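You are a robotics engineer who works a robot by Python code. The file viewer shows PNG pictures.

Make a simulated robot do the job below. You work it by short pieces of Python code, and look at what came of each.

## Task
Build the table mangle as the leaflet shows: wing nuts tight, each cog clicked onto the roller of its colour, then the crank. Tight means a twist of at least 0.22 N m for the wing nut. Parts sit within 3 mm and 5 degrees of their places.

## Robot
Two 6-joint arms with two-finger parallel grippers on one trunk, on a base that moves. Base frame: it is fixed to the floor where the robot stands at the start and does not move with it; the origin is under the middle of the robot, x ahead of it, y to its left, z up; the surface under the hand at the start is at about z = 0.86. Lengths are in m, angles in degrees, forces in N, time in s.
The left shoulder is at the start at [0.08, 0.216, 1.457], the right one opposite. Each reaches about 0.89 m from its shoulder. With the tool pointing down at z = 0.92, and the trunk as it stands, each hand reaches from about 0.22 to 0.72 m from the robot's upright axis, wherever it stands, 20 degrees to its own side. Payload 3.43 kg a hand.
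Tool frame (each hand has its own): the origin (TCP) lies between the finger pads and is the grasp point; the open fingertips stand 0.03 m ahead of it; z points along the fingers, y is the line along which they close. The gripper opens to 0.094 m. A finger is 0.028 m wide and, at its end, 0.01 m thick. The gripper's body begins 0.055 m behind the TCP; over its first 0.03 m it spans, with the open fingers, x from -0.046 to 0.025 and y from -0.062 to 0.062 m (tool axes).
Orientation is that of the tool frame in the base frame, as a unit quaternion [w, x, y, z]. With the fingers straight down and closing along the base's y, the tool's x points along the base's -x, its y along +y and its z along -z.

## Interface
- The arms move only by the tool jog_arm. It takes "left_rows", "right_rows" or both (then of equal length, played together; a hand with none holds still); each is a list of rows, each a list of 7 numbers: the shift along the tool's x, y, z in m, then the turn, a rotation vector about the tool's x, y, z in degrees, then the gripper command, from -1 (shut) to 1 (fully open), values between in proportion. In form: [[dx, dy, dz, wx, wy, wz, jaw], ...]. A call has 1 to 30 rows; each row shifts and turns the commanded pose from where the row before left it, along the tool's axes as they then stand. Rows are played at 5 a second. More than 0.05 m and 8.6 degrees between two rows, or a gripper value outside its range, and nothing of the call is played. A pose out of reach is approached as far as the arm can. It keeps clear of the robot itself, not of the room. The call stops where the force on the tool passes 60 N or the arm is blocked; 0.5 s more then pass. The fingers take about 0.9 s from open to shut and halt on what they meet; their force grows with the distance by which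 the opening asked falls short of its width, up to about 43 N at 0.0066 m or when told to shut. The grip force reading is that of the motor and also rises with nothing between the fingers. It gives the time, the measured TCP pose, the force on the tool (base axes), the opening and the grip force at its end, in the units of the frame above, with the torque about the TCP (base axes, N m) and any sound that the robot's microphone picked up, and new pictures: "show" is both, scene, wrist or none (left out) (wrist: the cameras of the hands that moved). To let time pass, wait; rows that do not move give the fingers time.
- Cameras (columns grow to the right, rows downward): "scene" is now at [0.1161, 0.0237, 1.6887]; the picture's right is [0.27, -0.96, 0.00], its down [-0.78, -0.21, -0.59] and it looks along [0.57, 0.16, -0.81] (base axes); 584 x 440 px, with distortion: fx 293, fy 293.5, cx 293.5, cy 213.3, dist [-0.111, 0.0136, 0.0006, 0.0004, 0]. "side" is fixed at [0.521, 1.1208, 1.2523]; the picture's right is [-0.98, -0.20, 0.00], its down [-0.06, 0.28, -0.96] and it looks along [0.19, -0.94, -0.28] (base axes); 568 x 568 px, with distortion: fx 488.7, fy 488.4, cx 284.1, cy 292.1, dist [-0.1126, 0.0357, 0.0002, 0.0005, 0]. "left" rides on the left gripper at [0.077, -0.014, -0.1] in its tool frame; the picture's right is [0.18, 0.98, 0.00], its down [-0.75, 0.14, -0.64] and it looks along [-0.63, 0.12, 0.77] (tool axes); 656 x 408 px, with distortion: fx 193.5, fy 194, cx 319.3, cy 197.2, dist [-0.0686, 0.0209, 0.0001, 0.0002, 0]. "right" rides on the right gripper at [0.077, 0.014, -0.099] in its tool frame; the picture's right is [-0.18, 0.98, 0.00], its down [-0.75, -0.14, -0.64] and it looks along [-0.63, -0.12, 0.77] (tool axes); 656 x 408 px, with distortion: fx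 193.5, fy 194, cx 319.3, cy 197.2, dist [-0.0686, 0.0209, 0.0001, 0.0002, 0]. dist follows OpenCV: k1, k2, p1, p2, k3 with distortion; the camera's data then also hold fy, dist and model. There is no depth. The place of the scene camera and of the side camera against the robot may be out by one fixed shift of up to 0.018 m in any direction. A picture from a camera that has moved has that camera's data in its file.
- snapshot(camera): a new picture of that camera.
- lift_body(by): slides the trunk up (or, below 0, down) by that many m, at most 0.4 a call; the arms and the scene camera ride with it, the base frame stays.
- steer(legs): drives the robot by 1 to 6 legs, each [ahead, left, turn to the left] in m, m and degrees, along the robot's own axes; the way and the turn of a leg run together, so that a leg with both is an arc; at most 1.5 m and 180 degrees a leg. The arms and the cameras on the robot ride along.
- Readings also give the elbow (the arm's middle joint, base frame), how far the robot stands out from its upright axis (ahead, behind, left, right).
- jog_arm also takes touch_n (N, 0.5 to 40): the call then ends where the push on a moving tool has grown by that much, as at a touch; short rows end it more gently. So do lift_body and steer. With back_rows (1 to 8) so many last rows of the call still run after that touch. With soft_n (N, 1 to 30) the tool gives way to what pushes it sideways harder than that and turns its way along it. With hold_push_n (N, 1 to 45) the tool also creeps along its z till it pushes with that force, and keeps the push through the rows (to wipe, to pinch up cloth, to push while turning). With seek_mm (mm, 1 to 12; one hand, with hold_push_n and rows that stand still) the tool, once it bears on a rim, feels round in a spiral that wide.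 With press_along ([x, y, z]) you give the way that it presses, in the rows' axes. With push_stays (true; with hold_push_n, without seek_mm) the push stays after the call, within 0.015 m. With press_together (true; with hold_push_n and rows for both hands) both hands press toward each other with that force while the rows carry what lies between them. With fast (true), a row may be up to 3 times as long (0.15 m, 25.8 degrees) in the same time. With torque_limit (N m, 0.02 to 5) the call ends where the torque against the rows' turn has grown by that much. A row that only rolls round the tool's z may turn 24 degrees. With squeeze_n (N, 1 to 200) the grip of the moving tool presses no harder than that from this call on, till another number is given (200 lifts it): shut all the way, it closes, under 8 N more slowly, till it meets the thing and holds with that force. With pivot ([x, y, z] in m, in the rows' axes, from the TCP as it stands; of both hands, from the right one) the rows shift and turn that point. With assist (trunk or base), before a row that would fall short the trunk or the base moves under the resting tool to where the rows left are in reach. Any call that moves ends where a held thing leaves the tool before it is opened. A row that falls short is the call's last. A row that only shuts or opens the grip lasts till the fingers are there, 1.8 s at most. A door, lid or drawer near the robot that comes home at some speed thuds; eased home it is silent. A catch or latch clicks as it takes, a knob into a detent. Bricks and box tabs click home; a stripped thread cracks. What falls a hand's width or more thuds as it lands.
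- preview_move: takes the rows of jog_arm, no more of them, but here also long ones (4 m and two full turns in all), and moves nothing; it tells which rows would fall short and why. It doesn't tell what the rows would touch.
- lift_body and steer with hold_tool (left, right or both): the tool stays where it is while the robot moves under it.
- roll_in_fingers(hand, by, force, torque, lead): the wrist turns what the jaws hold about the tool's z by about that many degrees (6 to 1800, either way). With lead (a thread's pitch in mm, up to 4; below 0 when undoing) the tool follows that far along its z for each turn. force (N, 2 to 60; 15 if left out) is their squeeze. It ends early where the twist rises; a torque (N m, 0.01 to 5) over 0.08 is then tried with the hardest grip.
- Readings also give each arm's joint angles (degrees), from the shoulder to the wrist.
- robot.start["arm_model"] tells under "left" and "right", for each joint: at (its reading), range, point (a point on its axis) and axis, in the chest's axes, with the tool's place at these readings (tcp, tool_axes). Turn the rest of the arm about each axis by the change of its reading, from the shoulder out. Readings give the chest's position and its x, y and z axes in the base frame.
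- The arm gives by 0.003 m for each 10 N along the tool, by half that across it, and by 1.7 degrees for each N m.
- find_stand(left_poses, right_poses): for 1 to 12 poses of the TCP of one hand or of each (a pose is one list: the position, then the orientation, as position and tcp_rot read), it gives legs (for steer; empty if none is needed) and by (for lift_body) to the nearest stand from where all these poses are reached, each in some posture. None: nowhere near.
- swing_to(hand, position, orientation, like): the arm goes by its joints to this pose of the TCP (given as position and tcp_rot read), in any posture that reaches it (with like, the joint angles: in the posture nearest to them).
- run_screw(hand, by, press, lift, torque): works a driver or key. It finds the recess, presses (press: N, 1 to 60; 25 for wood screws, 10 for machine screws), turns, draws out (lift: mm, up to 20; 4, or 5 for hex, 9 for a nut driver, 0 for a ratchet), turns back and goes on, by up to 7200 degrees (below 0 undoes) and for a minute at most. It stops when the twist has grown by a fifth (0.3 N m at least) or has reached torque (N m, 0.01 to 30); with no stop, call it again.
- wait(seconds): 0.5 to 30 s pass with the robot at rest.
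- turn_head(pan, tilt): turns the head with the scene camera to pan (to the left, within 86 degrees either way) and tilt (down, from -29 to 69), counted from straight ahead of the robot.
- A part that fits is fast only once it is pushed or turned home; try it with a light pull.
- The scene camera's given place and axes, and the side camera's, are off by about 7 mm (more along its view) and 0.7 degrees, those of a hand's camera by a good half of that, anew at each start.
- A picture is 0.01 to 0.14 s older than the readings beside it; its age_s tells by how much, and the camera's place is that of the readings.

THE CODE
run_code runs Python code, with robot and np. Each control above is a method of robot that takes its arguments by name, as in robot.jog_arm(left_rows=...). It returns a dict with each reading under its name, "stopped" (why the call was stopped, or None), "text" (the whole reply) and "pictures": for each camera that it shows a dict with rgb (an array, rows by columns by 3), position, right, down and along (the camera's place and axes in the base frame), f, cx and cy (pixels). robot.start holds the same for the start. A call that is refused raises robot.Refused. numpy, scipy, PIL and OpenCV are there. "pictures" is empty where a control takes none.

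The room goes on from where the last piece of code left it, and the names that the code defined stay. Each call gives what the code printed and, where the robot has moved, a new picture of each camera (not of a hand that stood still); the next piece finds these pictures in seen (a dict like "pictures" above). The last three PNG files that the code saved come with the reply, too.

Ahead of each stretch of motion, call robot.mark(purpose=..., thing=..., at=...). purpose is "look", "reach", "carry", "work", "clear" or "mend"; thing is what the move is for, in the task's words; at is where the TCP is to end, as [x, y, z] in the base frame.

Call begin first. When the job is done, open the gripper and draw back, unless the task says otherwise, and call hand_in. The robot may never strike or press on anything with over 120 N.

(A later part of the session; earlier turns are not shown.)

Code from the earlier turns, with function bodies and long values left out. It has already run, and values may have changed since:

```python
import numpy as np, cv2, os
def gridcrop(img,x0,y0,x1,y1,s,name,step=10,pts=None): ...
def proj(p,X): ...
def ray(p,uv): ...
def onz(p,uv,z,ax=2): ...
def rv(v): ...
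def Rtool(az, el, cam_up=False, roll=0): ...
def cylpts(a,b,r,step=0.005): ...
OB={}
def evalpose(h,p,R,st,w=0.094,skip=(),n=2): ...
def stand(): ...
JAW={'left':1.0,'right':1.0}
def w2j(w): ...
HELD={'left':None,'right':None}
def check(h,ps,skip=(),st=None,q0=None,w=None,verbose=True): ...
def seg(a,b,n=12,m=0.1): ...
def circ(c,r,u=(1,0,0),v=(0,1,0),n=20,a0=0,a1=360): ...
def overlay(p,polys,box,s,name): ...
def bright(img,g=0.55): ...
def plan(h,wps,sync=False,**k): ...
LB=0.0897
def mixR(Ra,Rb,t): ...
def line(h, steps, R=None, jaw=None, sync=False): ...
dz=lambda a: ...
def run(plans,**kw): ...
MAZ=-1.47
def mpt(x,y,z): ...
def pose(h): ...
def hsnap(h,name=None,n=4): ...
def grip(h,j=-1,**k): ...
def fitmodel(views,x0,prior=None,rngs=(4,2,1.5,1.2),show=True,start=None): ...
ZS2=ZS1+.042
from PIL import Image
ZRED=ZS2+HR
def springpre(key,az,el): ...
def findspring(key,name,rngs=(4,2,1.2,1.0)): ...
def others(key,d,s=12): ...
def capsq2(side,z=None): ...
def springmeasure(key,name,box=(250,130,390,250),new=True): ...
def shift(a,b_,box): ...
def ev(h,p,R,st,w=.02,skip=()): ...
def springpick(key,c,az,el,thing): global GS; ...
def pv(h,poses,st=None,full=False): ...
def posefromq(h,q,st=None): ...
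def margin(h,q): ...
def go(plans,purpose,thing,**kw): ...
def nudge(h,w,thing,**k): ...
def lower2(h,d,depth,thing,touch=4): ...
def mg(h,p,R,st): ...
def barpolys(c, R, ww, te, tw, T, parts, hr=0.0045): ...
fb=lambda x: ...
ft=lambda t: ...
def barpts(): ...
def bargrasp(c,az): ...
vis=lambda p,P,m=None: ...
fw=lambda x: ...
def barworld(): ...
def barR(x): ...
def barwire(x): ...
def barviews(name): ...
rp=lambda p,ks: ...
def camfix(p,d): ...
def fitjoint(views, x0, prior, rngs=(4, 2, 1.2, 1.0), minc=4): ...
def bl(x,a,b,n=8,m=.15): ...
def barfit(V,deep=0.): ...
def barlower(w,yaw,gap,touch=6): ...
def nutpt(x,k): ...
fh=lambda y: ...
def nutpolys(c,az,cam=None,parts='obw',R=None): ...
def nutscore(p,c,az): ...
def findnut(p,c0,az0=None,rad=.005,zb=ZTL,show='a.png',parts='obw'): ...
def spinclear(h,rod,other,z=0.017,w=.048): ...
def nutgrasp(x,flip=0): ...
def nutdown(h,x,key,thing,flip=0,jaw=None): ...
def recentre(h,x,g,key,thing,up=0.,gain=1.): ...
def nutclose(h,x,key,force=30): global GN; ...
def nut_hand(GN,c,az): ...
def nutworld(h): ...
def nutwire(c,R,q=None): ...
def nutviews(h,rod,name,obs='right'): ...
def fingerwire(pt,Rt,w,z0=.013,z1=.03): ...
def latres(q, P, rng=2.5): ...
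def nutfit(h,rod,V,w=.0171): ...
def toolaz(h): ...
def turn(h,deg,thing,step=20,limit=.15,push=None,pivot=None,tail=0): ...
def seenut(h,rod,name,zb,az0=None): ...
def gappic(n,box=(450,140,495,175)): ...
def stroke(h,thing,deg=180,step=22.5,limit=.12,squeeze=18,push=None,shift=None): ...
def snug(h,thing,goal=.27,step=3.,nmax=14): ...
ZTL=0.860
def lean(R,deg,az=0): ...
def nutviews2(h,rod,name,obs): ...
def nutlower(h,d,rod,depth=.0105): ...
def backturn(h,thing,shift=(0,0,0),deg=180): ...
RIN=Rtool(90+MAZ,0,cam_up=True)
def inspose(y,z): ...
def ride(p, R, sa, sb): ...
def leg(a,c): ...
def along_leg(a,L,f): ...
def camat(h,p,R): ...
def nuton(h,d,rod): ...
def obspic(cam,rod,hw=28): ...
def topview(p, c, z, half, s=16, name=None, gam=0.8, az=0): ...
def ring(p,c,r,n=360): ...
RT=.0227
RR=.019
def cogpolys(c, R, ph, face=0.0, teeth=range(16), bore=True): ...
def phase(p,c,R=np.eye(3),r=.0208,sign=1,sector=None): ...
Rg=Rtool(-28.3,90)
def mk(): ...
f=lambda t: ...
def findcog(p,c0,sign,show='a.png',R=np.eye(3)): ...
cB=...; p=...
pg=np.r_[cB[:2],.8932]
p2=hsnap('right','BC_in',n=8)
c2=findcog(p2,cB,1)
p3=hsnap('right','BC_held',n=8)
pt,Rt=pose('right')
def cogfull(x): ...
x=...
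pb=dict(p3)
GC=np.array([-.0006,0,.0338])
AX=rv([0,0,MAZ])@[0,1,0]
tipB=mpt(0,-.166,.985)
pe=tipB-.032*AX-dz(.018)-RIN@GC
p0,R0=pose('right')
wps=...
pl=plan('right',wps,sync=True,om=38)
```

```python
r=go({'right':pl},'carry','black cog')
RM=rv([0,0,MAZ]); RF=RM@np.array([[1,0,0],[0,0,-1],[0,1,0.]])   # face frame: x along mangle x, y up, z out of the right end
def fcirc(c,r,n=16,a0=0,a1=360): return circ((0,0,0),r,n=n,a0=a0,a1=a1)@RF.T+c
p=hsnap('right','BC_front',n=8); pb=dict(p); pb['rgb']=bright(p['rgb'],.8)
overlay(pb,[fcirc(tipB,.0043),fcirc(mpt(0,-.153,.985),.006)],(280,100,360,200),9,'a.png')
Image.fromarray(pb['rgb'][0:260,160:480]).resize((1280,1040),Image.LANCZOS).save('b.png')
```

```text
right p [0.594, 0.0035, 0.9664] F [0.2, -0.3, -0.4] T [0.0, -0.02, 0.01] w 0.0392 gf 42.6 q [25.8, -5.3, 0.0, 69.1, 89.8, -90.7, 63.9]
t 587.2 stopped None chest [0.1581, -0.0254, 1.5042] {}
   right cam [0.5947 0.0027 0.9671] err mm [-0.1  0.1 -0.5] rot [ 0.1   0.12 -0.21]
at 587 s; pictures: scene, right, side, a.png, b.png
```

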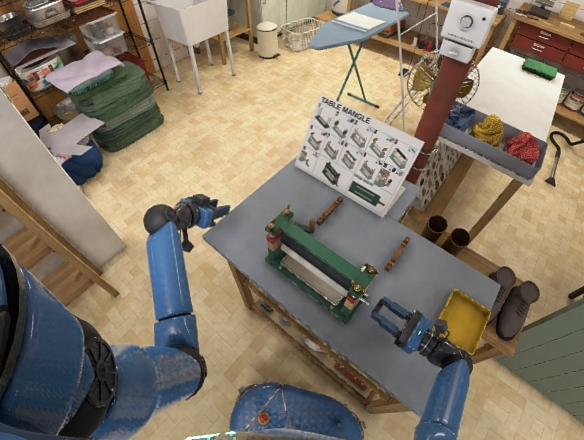

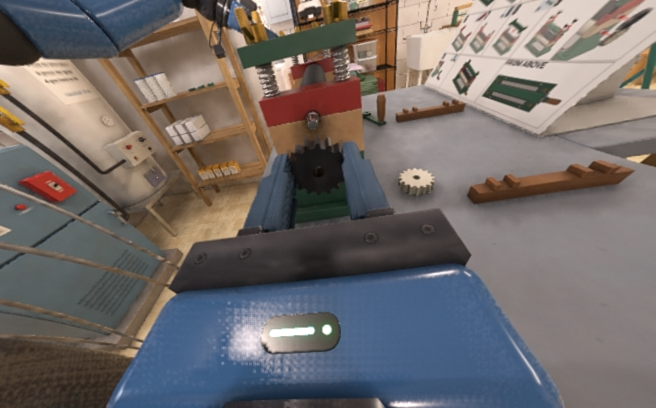

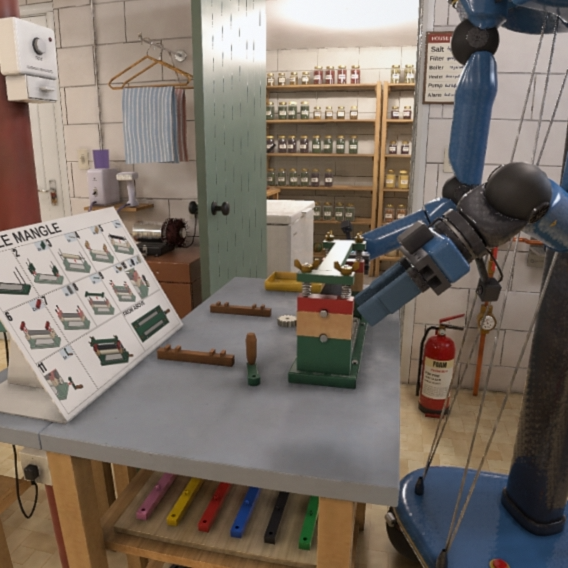

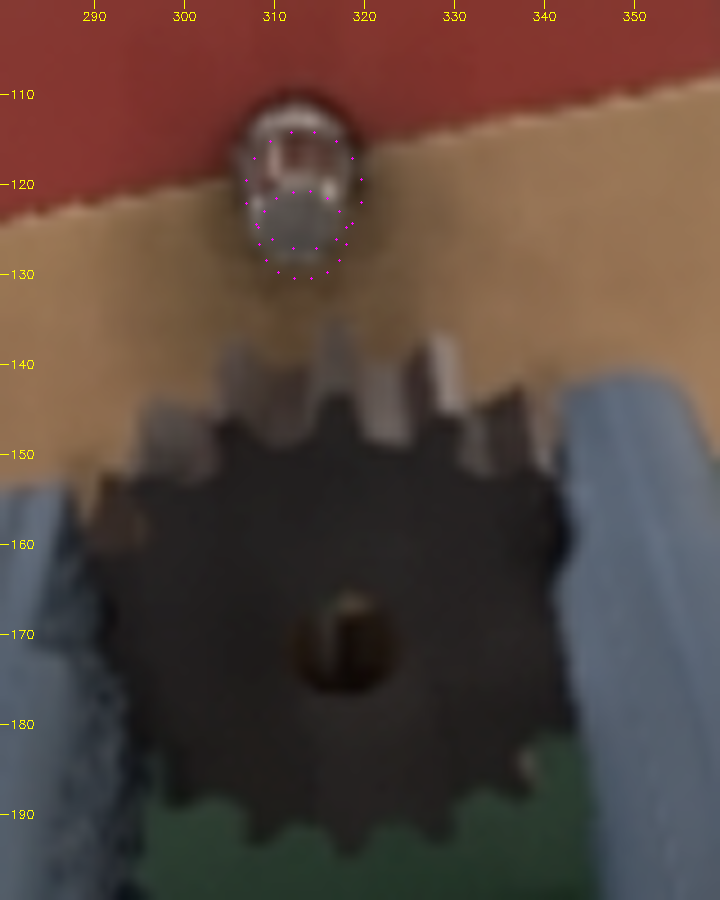

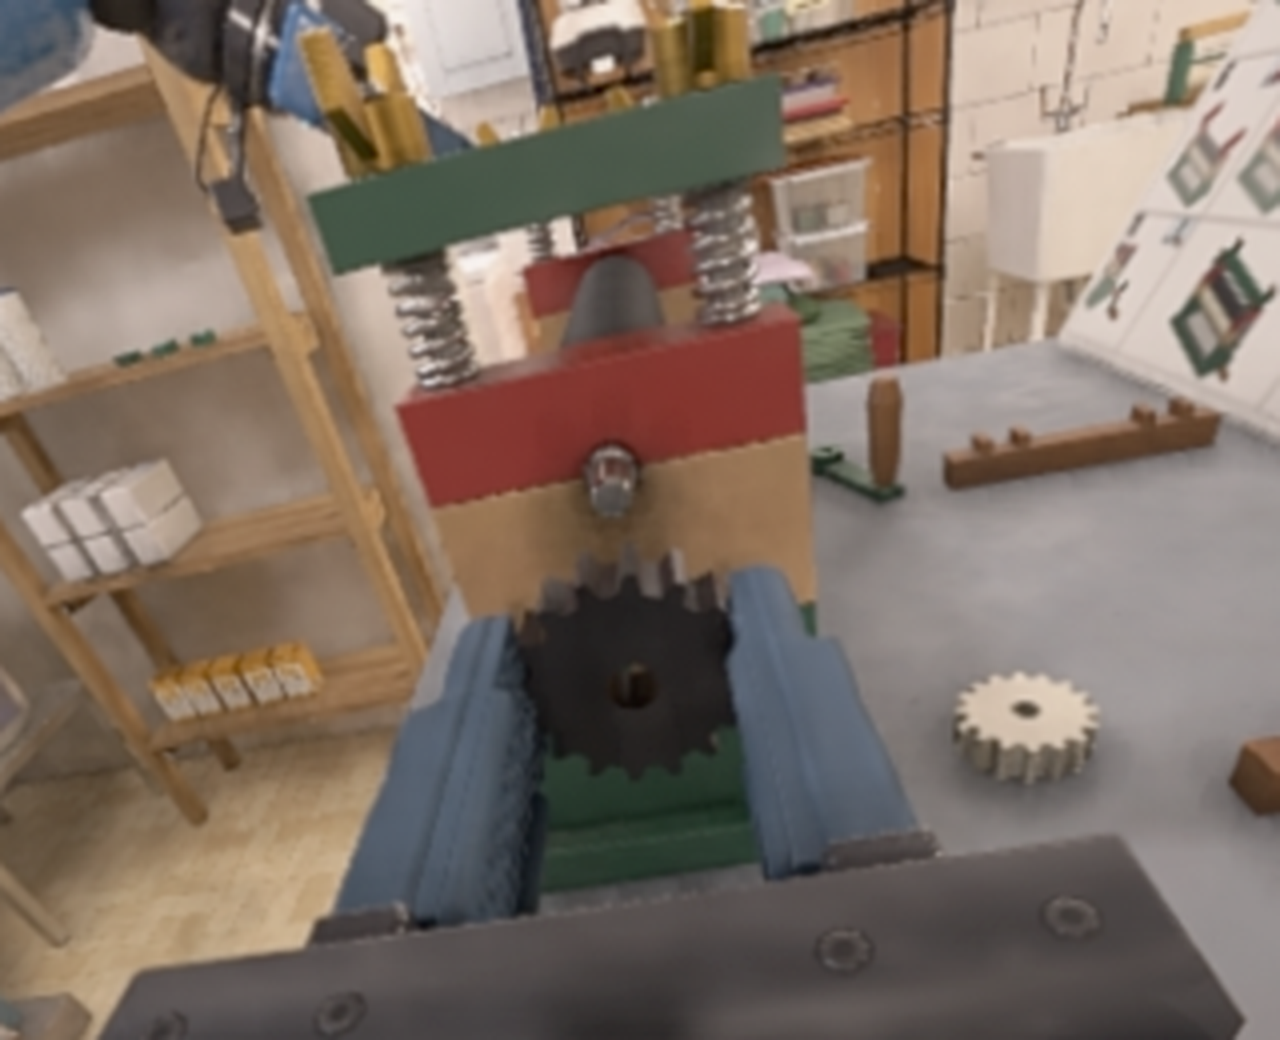

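```python
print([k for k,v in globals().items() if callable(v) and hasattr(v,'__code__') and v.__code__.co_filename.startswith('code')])
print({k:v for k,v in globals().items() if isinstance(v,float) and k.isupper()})
for k in ('R_R','W_R','G_R','BROLL','WROLL','TOP'):
    P=(OB[k]-mpt(0,0,0))@RM; print(k,P.min(0).round(4),P.max(0).round(4))
gridcrop(pb['rgb'],300,105,326,133,36,'a.png',step=2)
```

```text
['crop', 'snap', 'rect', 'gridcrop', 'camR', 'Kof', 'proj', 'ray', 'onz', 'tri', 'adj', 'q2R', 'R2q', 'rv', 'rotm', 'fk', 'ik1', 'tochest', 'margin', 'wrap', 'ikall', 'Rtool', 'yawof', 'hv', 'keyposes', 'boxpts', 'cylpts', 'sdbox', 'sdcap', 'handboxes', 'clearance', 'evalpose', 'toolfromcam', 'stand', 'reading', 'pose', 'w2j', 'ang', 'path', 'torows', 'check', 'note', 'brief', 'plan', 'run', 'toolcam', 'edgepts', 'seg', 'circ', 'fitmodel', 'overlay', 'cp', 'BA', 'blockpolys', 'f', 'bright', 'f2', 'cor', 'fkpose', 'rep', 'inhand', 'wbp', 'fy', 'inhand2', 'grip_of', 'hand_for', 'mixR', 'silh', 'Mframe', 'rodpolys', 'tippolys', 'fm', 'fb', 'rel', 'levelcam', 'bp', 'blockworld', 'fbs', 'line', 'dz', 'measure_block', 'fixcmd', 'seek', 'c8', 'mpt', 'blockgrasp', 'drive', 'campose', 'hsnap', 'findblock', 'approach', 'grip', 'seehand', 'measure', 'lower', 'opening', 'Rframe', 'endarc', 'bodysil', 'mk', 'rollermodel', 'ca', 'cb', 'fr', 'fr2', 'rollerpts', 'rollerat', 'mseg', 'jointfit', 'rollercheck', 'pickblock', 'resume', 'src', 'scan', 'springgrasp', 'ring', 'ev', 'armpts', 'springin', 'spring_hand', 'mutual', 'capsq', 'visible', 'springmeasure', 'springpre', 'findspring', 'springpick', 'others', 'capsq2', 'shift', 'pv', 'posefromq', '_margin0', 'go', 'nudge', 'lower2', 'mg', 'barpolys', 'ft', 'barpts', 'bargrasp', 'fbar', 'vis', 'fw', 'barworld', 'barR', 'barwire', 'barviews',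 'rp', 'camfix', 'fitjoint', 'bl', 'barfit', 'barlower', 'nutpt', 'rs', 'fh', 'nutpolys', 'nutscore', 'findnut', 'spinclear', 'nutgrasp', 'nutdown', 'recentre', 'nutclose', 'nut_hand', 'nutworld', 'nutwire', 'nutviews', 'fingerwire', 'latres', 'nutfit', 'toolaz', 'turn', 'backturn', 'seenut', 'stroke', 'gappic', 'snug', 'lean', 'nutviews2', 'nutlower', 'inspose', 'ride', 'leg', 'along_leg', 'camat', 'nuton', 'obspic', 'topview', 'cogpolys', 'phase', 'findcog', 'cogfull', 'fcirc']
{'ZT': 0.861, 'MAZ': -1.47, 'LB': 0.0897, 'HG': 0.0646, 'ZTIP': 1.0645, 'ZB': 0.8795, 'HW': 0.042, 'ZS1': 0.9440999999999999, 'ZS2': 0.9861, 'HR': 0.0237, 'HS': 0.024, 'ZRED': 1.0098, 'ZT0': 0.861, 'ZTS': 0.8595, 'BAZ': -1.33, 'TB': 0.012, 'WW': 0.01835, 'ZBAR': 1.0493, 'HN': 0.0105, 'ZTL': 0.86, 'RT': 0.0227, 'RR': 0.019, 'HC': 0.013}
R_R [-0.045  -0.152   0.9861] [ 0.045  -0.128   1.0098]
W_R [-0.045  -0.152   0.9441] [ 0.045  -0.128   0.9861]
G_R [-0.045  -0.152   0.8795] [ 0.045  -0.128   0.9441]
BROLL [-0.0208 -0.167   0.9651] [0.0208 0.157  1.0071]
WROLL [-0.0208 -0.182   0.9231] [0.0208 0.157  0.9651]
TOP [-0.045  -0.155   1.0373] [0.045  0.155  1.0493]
at 587 s; pictures: a.png
```

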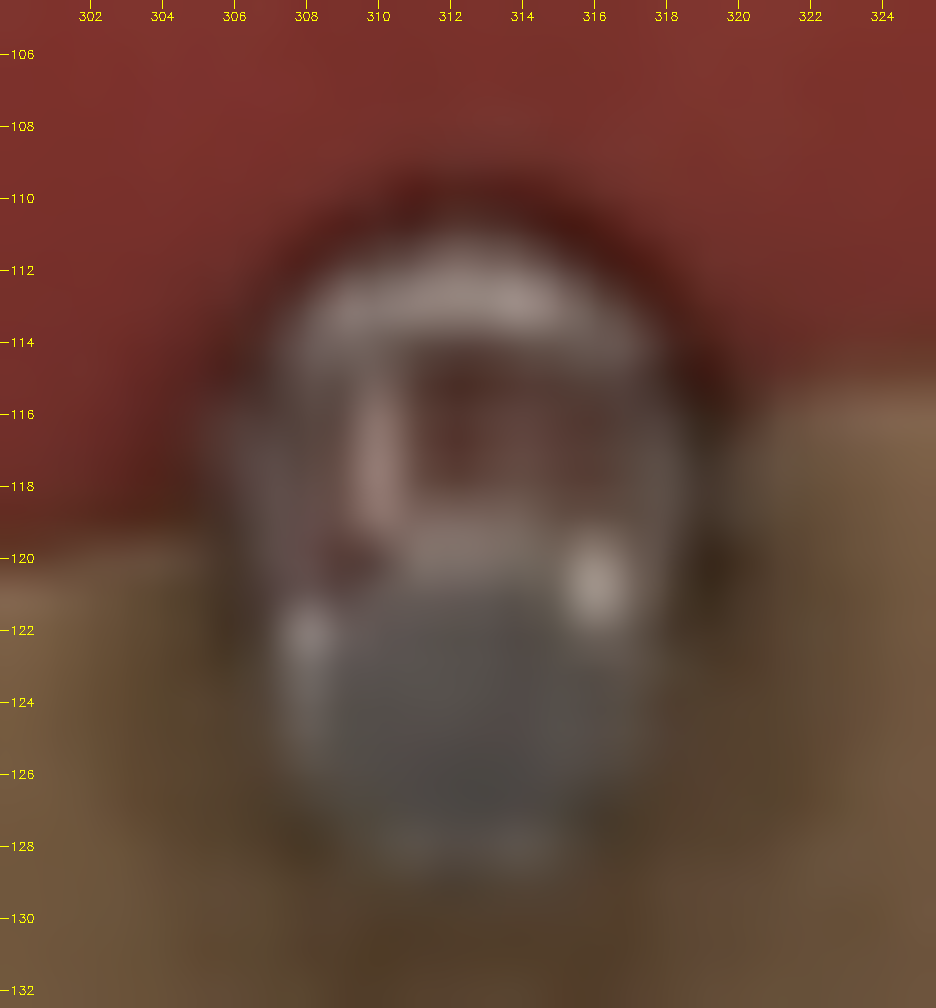

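```python
def endpolys(x,low=.965):
    o=np.array(x[:3]); M=lambda a,b,c:mpt(a,b,c)+o; S=lambda a,b,n=8:seg(M(*a),M(*b),n,.08); w=LB/2
    return [S((-w,-.152,ZRED),(w,-.152,ZRED),12),S((-w,-.152,ZS2),(-.009,-.152,ZS2)),S((w,-.152,ZS2),(.009,-.152,ZS2)),S((-w,-.152,ZRED),(-w,-.152,low)),S((w,-.152,ZRED),(w,-.152,low))]
x=fitmodel([(p,endpolys)],[0,0,.0015],np.array([.003,.003,.003]),rngs=(3,2,1.2,1)); EO=x.copy()
overlay(pb,endpolys(x),(240,60,390,170),7,'a.png')
def on_y(p,uv,y,o):
    d=ray(p,uv); c=mpt(0,y,0)+o; return p['position']+d*((c-p['position'])@AX)/(d@AX)
for y in (-.166,-.167,-.168,-.169):
    t=on_y(p,(312.6,124.4),y,EO); print(y,t,((t-mpt(0,y,ZS2)-EO)*1000).round(2))
print('journal',((on_y(p,(312.5,118.2),-.153,EO)-mpt(0,-.153,ZS2)-EO)*1000).round(2))
def cogheld(p,h,G,ax=np.eye(3),ph=None):
    pt,Rt=pose(h); R=Rt@ax@np.diag([1,-1,-1.])
    def f(x):
        c=pt+Rt@(G+ax@[x[0],x[1],-.0135]); P=[circ((0,0,0),.00445,n=16)@R.T+c]
        for k in range(16):
            a=x[2]+k*22.5
            if 55<abs((a+180)%360-180)<125: continue
            P+=[seg((RR+.0003,s*.0024,0),(RT-.0003,s*.0011,0),3,.15)*.987@rv([0,0,a]).T@R.T+c for s in (1,-1)]
        return P
    x=fitmodel([(p,f)],[0,0,12.5 if ph is None else ph],np.array([.001,.001,4]),rngs=(1.5,1.2,1)); return x,f(x)
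xc,P=cogheld(p,'right',GC); overlay(pb,P,(275,125,365,215),9,'b.png')
```

```text
fit [0.0002 0.0027 0.0009] n 43 med res px 0.21 sd [0.0001 0.0003 0.0001]
-0.166 [0.5961 0.0711 0.9853] [-0.57  0.01 -1.7 ]
-0.167 [0.5962 0.0701 0.9857] [-0.48  0.01 -1.36]
-0.168 [0.5962 0.0691 0.986 ] [-0.39  0.01 -1.03]
-0.169 [0.5963 0.0681 0.9863] [-0.31  0.01 -0.69]
journal [-0.55  0.01 -0.41]
fit [ 0.   0.  12.5] n 70 med res px 0.24 sd [0.0001 0.     0.1188]
at 587 s; pictures: a.png, b.png
```

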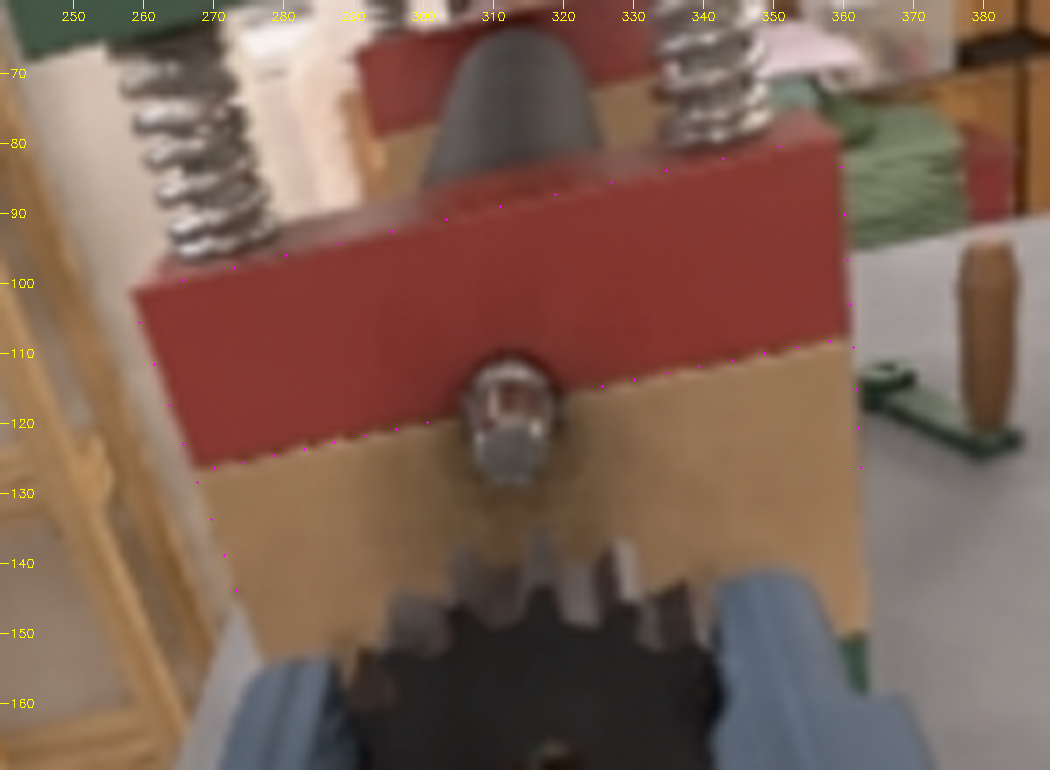

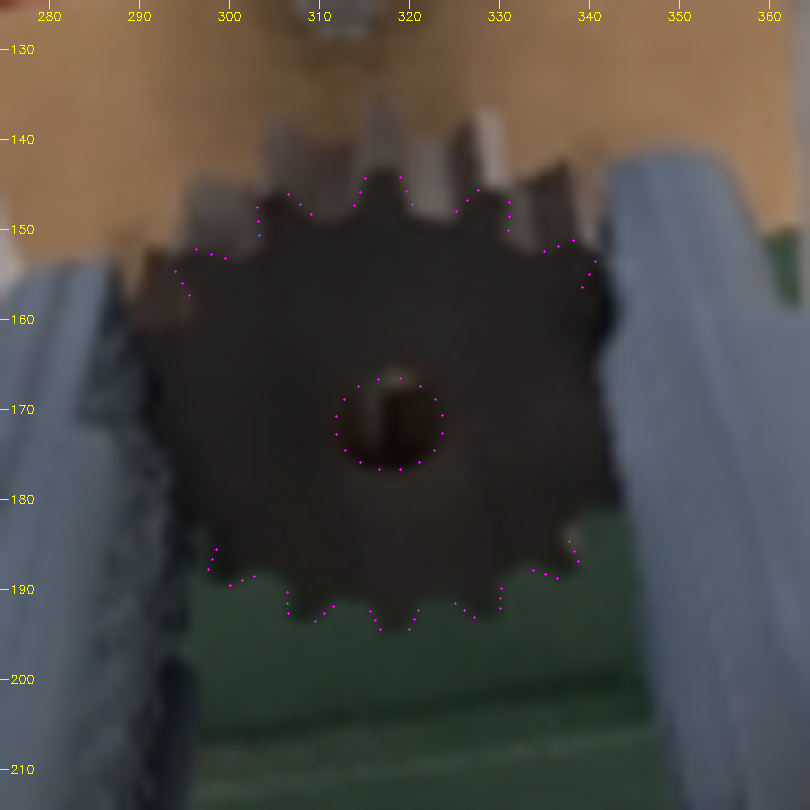

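```python
TIPB_rel=on_y(p,(312.6,124.4),-.1685,EO)-EO   # tip, in the model's frame
def tipnow(name,rel,low=.975,polys=None):
    global EO
    p=hsnap('right',name,n=8); f=polys or (lambda x:endpolys(x,low)); x=fitmodel([(p,f)],EO,np.array([.003,.003,.003]),rngs=(3,2,1.2,1)); EO=x.copy()
    pb=dict(p); pb['rgb']=bright(p['rgb'],.8); overlay(pb,f(x),(220,50,410,210),5,'a.png')
    pt,Rt=pose('right'); d=RM.T@(pt+Rt@GC-rel-EO); print('part face - tip (mangle x,y,z) mm',(d*1000).round(2),'tool axis',np.degrees((RM.T@Rt[:,2])[[0,2]]).round(2)); return d
pe=TIPB_rel+EO-.004*AX-RIN@GC
pl=plan('right',[(pe-.012*AX,RIN,None,0.06),(pe,RIN,None,0.03)],sync=True,blend=.4); check('right',pl[2],skip=('BROLL',))
r=go({'right':pl},'carry','black cog'); d=tipnow('BC_near',TIPB_rel)
```

```text
right rows 7 ikerr 0.0000 margin 25 maxdq 2 q [20, -7, 0, 75, 92, -85, 68] [(9, 'held', 'WROLL', 2), (18, 'held', 'R_R', 6), (18, 'held', 'W_R', 6), (26, 'held', 'G_R', 6), (27, 'held', 'rodNR', 6)]
right p [0.5965, 0.0297, 0.987] F [0.3, -0.1, 0.3] T [0.0, -0.02, 0.0] w 0.0392 gf 43.0 q [20.1, -7.0, 0.0, 75.1, 92.0, -85.3, 68.0]
t 588.9 stopped None chest [0.1581, -0.0254, 1.5042] {}
   right cam [0.5964 0.0301 0.9876] err mm [ 1.1 -0.7  0.9] rot [ 0.06  0.03 -0.14]
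fit [0.001  0.0026 0.0018] n 35 med res px 0.29 sd [0.0001 0.0003 0.0001]
part face - tip (mangle x,y,z) mm [ 0.44 -4.65  0.06] tool axis [0.14 0.06]
at 589 s; pictures: scene, right, side, a.png
```

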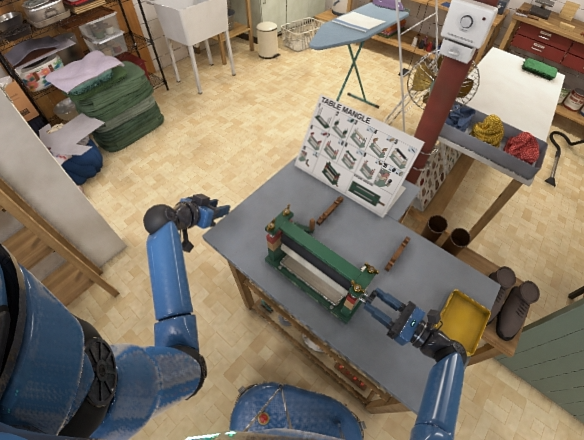

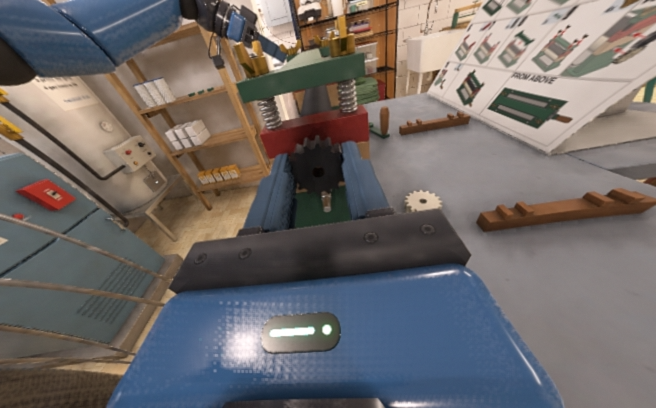

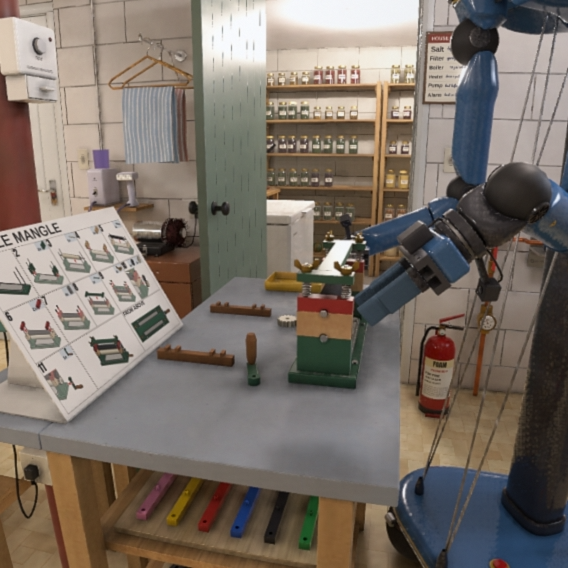

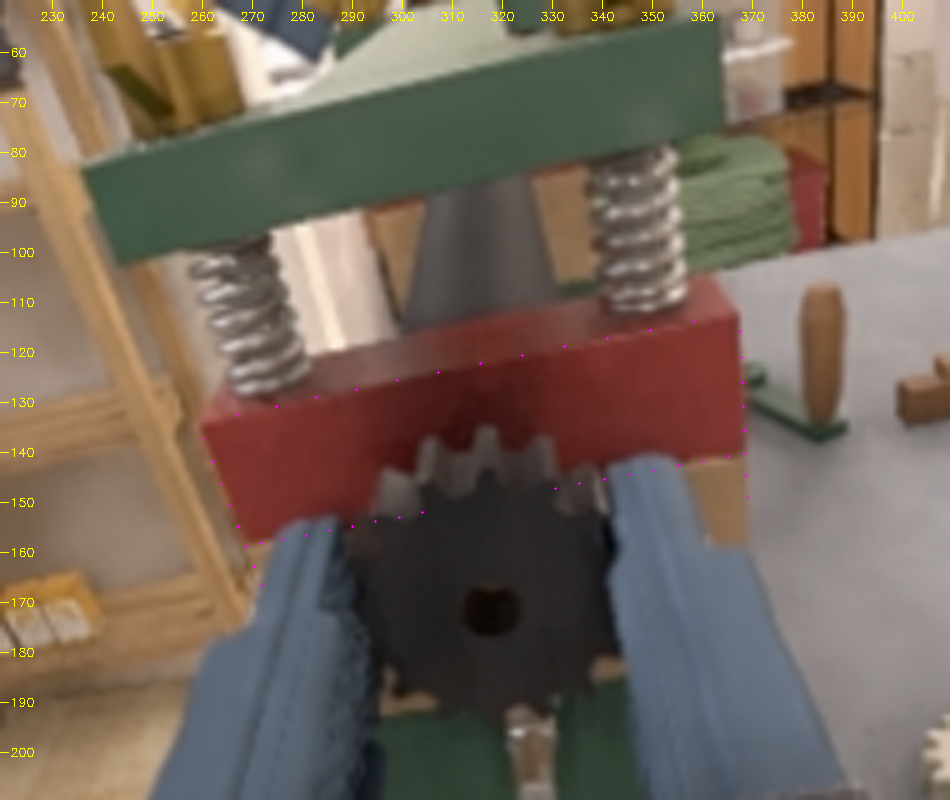

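```python
def slideon(d,depth,thing,touch=5):
    w=RM@[-d[0],0,-d[2]]; n=int(np.ceil((-d[1]+depth+.002)/.002))
    pl=line('right',[w*.7+AX*.0005,w*.3+AX*.001]+[AX*.002]*n); p0=pose('right')[0]
    robot.mark(purpose='carry',thing=thing,at=(p0+w+AX*(depth-d[1])).tolist()); r=run({'right':pl},touch_n=touch)
    b=(pose('right')[0]-p0)@AX+d[1]; print('face past the tip mm',round(b*1000,1)); return b
yT=(pose('right')[0]@AX)-d[1]    # TCP coordinate along the shaft when the face is at the tip
b=slideon(d,.0155,'black cog')
```

```text
right p [0.5952, 0.0469, 0.9866] F [0.2, -1.7, 1.8] T [-0.02, -0.03, 0.08] w 0.0392 gf 43.2 q [16.4, -6.7, 0.0, 74.9, 93.3, -82.1, 67.9]
t 592.0 stopped stopped in row 13 (right hand): the force on the tool changed by as much as was asked; the commanded pose now lies on the row's line, as far along as the tool got chest [0.1579, -0.0256, 1.5042] {'heard': 'snap'}
   right cam [0.596  0.0473 0.9878] err mm [ 0.7 -0.   1.1] rot [ 0.08  0.01 -0.  ]
face past the tip mm 12.6
at 592 s; pictures: scene, right, side
```

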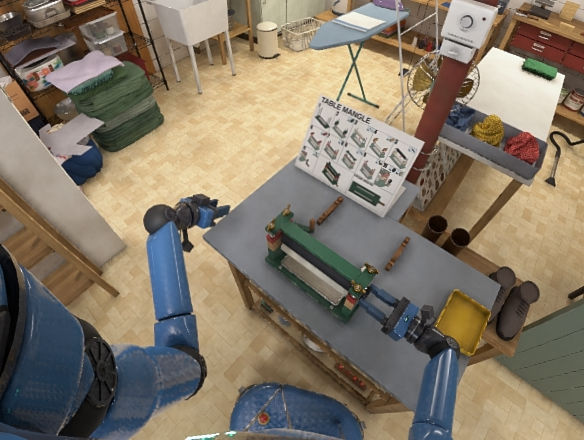

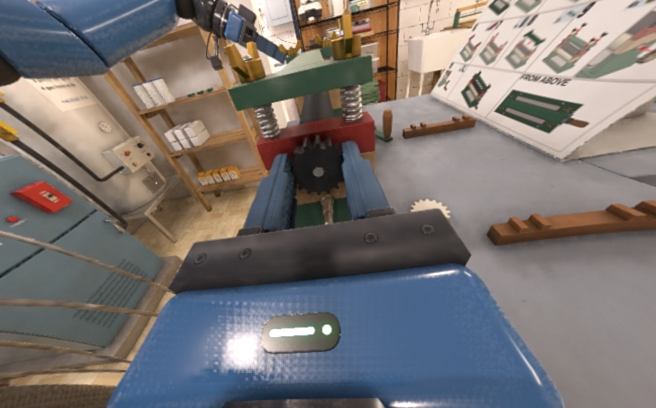

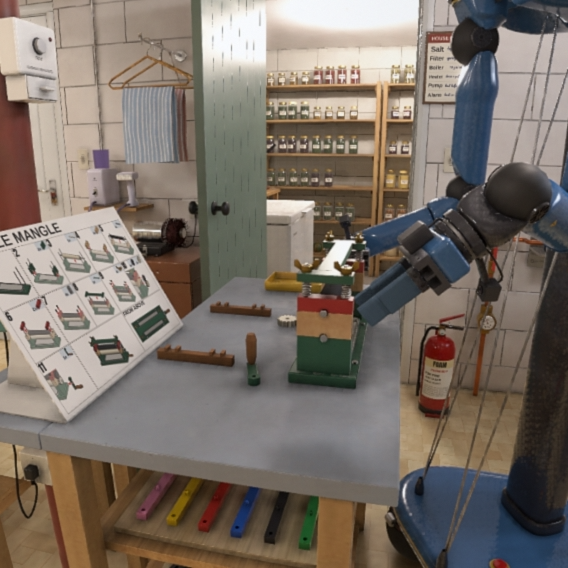

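```python
def pulltest(thing,force=3.5,n=8,step=.0007):
    p0=pose('right')[0]; pl=line('right',[-AX*step]*n); robot.mark(purpose='work',thing=thing,at=(p0-AX*.002).tolist()); r=run({'right':pl},touch_n=force)
    print('came back mm',round((p0-pose('right')[0])@AX*1000,2)); return r
pb0=hsnap('right','BC_on',n=8)
r=pulltest('black cog')
pb1=hsnap('right','BC_pull',n=8); ims=[]
for q in (pb0,pb1): gridcrop(bright(q['rgb'],.6),270,115,370,215,8,'a.png',step=10); ims.append(np.array(Image.open('a.png')))
Image.fromarray(np.hstack(ims)).save('a.png')
```

```text
right p [0.5951, 0.0469, 0.9866] F [-0.7, -0.5, 1.9] T [0.0, 0.0, 0.1] w 0.0392 gf 42.8 q [16.5, -6.7, 0.0, 74.9, 93.3, -82.1, 68.0]
t 593.2 stopped stopped in row 4 (right hand): the force on the tool changed by as much as was asked; the commanded pose now lies on the row's line, as far along as the tool got chest [0.158, -0.0254, 1.5042] {}
   right cam [0.5961 0.0472 0.9877] err mm [ 0.8 -0.   1. ] rot [ 0.07  0.04 -0.03]
came back mm 0.15
at 593 s; pictures: scene, right, side, a.png
```

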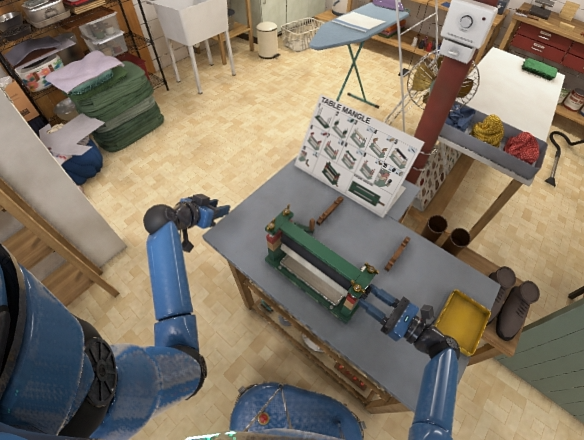

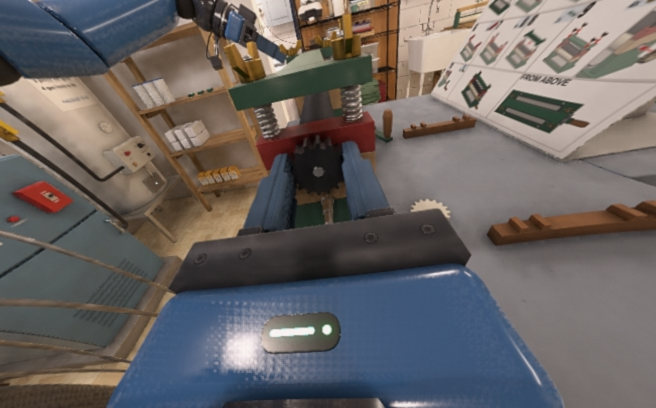

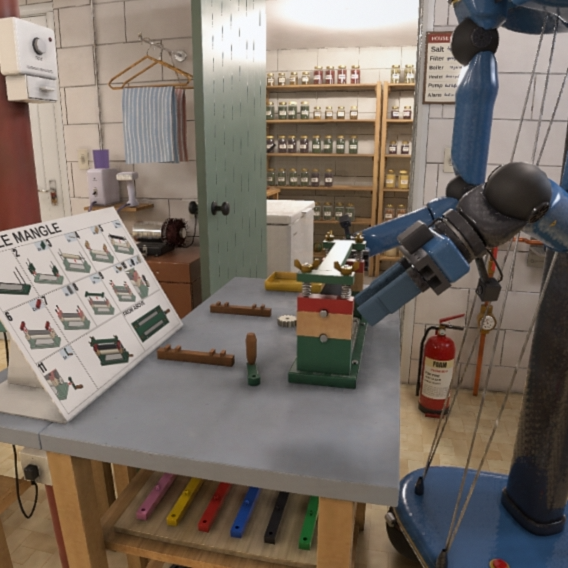

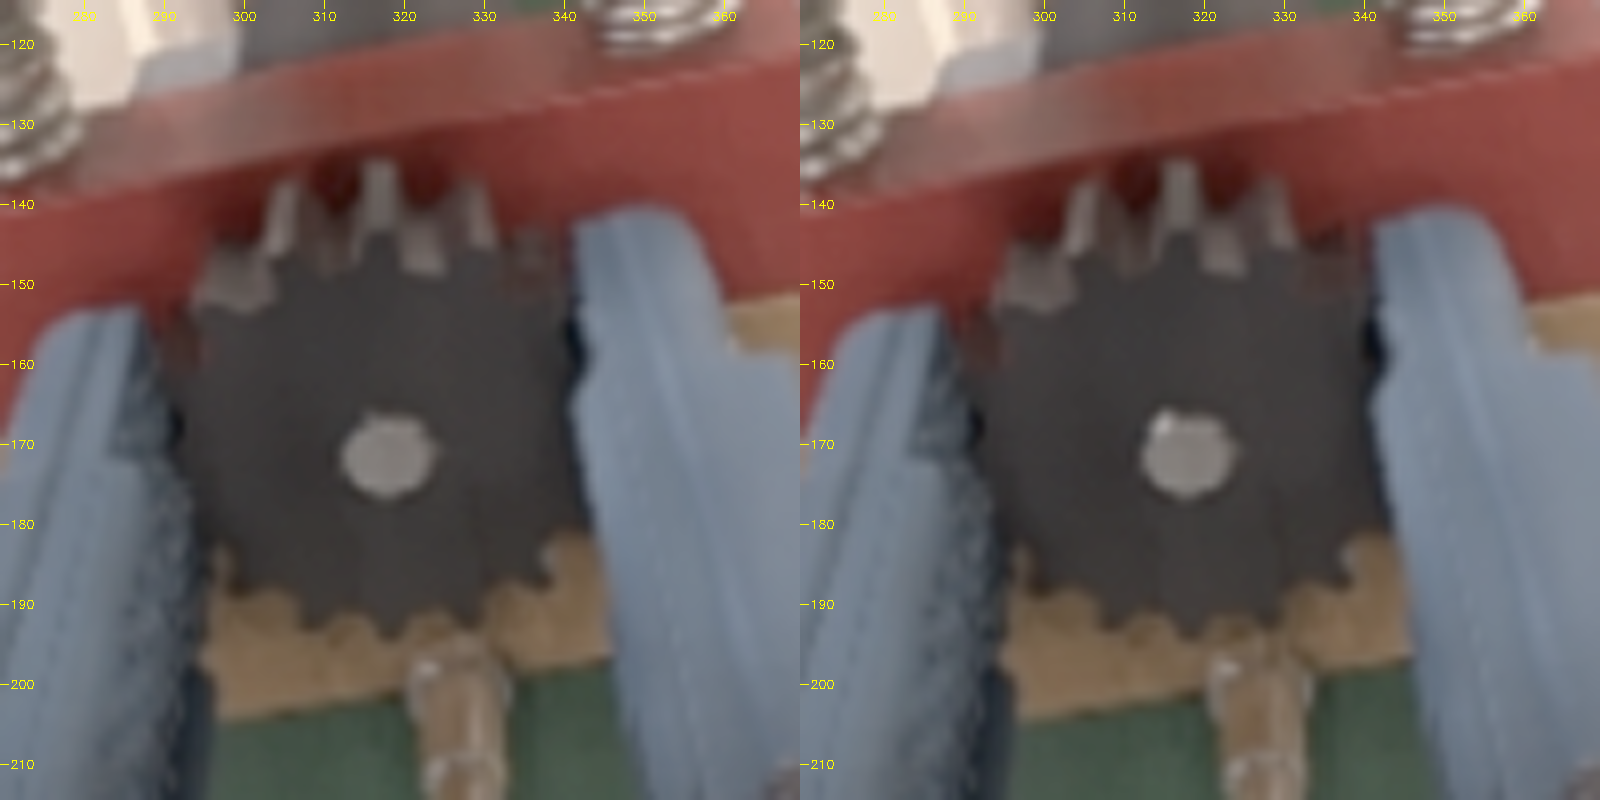

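```python
cBk=TIPB_rel+EO
OB['bcogOn']=cylpts(cBk,cBk+AX*.0135,.0227,.003); HELD['right']=None; st=stand()
cW=np.array([.7180,.1090,.873])
def ev2(h,p,R,st,w,skip):
    e=evalpose(h,p,R,st,w=w,skip=skip,n=3); return e
for t in (0,8,12,16,20):
    for az in (-140.8,-118.3,-95.8,129.2):
        R=Rtool(az,90-t); print(t,az,ev2('right',np.r_[cW[:2],.8665]-.026*R[:,2],R,st,.058,('wcog','table')))
```

```text
0 -140.8 ([-13, 27, 0, 51, 0, -78, 178], -6, [(-1, 'fore', 'nutFR'), (11, 'fore', 'rodFR'), (14, 'box', 'R_R')])
0 -118.3 ([-13, 27, 0, 51, 0, -78, 155], 17, [(-1, 'fore', 'nutFR'), (11, 'fore', 'rodFR'), (14, 'box', 'R_R')])
0 -95.8 ([-13, 27, 0, 51, 0, -78, 133], 37, [(-1, 'fore', 'nutFR'), (11, 'fore', 'rodFR'), (12, 'rail', 'W_R')])
0 129.2 ([-13, 27, 0, 51, 0, -78, -92], 37, [(-1, 'fore', 'nutFR'), (11, 'fore', 'rodFR'), (12, 'rail', 'W_R')])
8 -140.8 ([-13, 37, 0, 34, 0, -79, 178], -6, [(14, 'f+b', 'rack'), (16, 'fore', 'nutFR'), (19, 'f+', 'rack')])
8 -118.3 ([-15, 36, 0, 36, -3, -79, 157], 15, [(11, 'fore', 'nutFR'), (17, 'f-b', 'base'), (18, 'f+b', 'rack')])
8 -95.8 ([-16, 33, 0, 40, -6, -79, 137], 35, [(4, 'fore', 'nutFR'), (11, 'fore', 'rodFR'), (13, 'rail', 'W_R')])
8 129.2 ([-10, 28, 0, 50, 8, -78, -98], 37, [(16, 'fore', 'nutFR'), (19, 'box', 'W_R'), (20, 'rail', 'W_R')])
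12 -140.8 unreach
12 -118.3 unreach
12 -95.8 ([-17, 38, 0, 31, -8, -78, 139], 29, [(9, 'fore', 'nutFR'), (13, 'rail', 'W_R'), (15, 'rail', 'G_R')])
12 129.2 ([-8, 29, 0, 48, 12, -78, -101], 37, [(22, 'f+b', 'base'), (22, 'f+', 'base'), (22, 'box', 'W_R')])
16 -140.8 unreach
16 -118.3 unreach
16 -95.8 unreach
16 129.2 ([-6, 30, 0, 45, 16, -78, -103], 37, [(22, 'f+', 'base'), (23, 'f+b', 'base'), (27, 'box', 'W_R')])
20 -140.8 unreach
20 -118.3 unreach
20 -95.8 unreach
20 129.2 ([-4, 31, 0, 42, 20, -78, -106], 37, [(22, 'f+', 'base'), (25, 'f+b', 'base'), (31, 'box', 'W_R')])
at 593 s; pictures: none, as the robot has not moved
```

```python
j58=w2j(.058); RgW=Rtool(-126.75,84)
def cogpose(c,R,gap=.0032):
    # hand pose with the cog's axis through the middle of the finger ends and the lowest finger corner gap above the table
    low=.014*abs(R[2,0]); m=np.r_[c[:2],ZTL+gap+low+.0045]; return m-(.030-.0045)*R[:,2]
pg=cogpose(cW,RgW); pre=pg+dz(.045); print(pg)
def mk():
    p0,R0=pose('right')
    wps=[(p0-AX*.038,R0,j58,0.08),((.655,-.002,1.0),mixR(R0,RgW,.42),j58,0.16),((.712,.055,.99),mixR(R0,RgW,.85),j58,0.16),(pre,RgW,j58,0.10)]
    j=JAW['right']; JAW['right']=j58; pl=plan('right',wps,sync=True,om=38); JAW['right']=j; return pl
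pl=mk(); check('right',pl[2][:4]); check('right',pl[2][3:]); print(pv('right',[(a,b_) for a,b_,c in pl[2]]+[(pg,RgW)])); print(ev2('right',pg,RgW,st,.058,('wcog',)))
```

```text
[0.7196 0.1111 0.8945]
right rows 4 ikerr 0.0000 margin 28 maxdq 3 q [23, -8, 0, 78, 88, -87, 71] [(6, 'f+', 'bcogOn', 0), (8, 'f-', 'R_R', 0), (8, 'f-', 'W_R', 0), (15, 'f+', 'spFR', 0), (15, 'f-', 'spNR', 0)]
right rows 18 ikerr 0.0000 margin 8 maxdq 8 q [-14, 30, 0, 56, -2, -91, 164] [(8, 'rail', 'TOP', 13), (12, 'rail', 'R_R', 14), (14, 'rail', 'nutFR', 13), (15, 'rail', 'spFR', 13), (19, 'rail', 'rodFR', 13)]
ok
([-14, 33, 0, 41, -2, -80, 165], 7, [(2, 'f+', 'table'), (2, 'f-', 'table'), (9, 'fore', 'nutFR')])
at 593 s; pictures: scene, side
```

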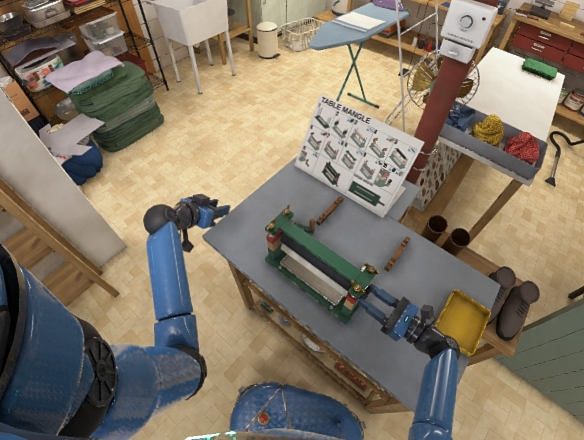

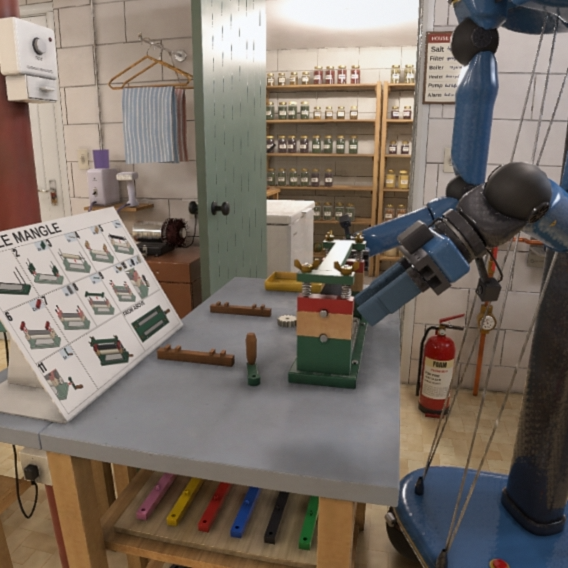

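```python
def mk():
    p0,R0=pose('right')
    wps=[(p0-AX*.040,R0,j58,0.08),((.668,-.008,1.0),mixR(R0,RgW,.45),j58,0.16),((.735,.045,.98),mixR(R0,RgW,.92),j58,0.16),(pre+[.003,-.003,0],RgW,j58,0.10)]
    j=JAW['right']; JAW['right']=j58; pl=plan('right',wps,sync=True,om=38); JAW['right']=j; return pl
pl=mk(); q=check('right',pl[2][3:])
```

```text
right rows 19 ikerr 0.0000 margin 8 maxdq 8 q [-14, 30, 0, 55, -2, -91, 164] [(20, 'box', 'R_R', 18), (22, 'box', 'TOP', 18), (24, 'box', 'W_R', 18), (25, 'f-', 'bcogOn', 0), (27, 'box', 'spFR', 17)]
at 593 s; pictures: none, as the robot has not moved
```

```python
robot.mark(purpose='clear',thing='black cog',at=pose('right')[0].tolist()); r=grip('right',j58)
q=hsnap('right','BC_free',n=6)
pl=mk(); r=go({'right':pl},'reach','white cog')
p=hsnap('right','WC_pre',n=8); cW=findcog(p,cW,1)
gridcrop(bright(q['rgb'],.6),270,115,370,215,8,'b.png',step=10)
```

```text
right p [0.5945, 0.0459, 0.9859] F [1.0, -0.2, -0.1] T [0.0, -0.02, -0.04] w 0.0583 gf 0.1 q [16.6, -6.8, 0.0, 74.7, 93.2, -82.2, 67.7]
t 593.9 stopped None chest [0.1582, -0.0255, 1.5041] {'left_mean force': [-0.3, 0.19, 0.01], 'right_mean force': [0.42, 0.01, 1.19]}
right p [0.7235, 0.1078, 0.94] F [0.8, 0.2, 0.0] T [0.02, -0.01, 0.0] w 0.0583 gf 0.0 q [-13.7, 29.6, 0.0, 55.7, -1.9, -91.1, 163.8]
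t 598.9 stopped None chest [0.1581, -0.0254, 1.5042] {}
   right cam [0.7236 0.1076 0.9412] err mm [ 1.  -0.6  1.7] rot [-0.18 -0.14  0.22]
fit [0.7179 0.1096 0.873  0.0045] n 24 med res px 0.09 sd [0.0001 0.0001 0.0001 0.0001]
phase (np.float64(5.8658925958495685), np.float64(23.374470350963186))
at 599 s; pictures: scene, right, side, a.png, b.png
```

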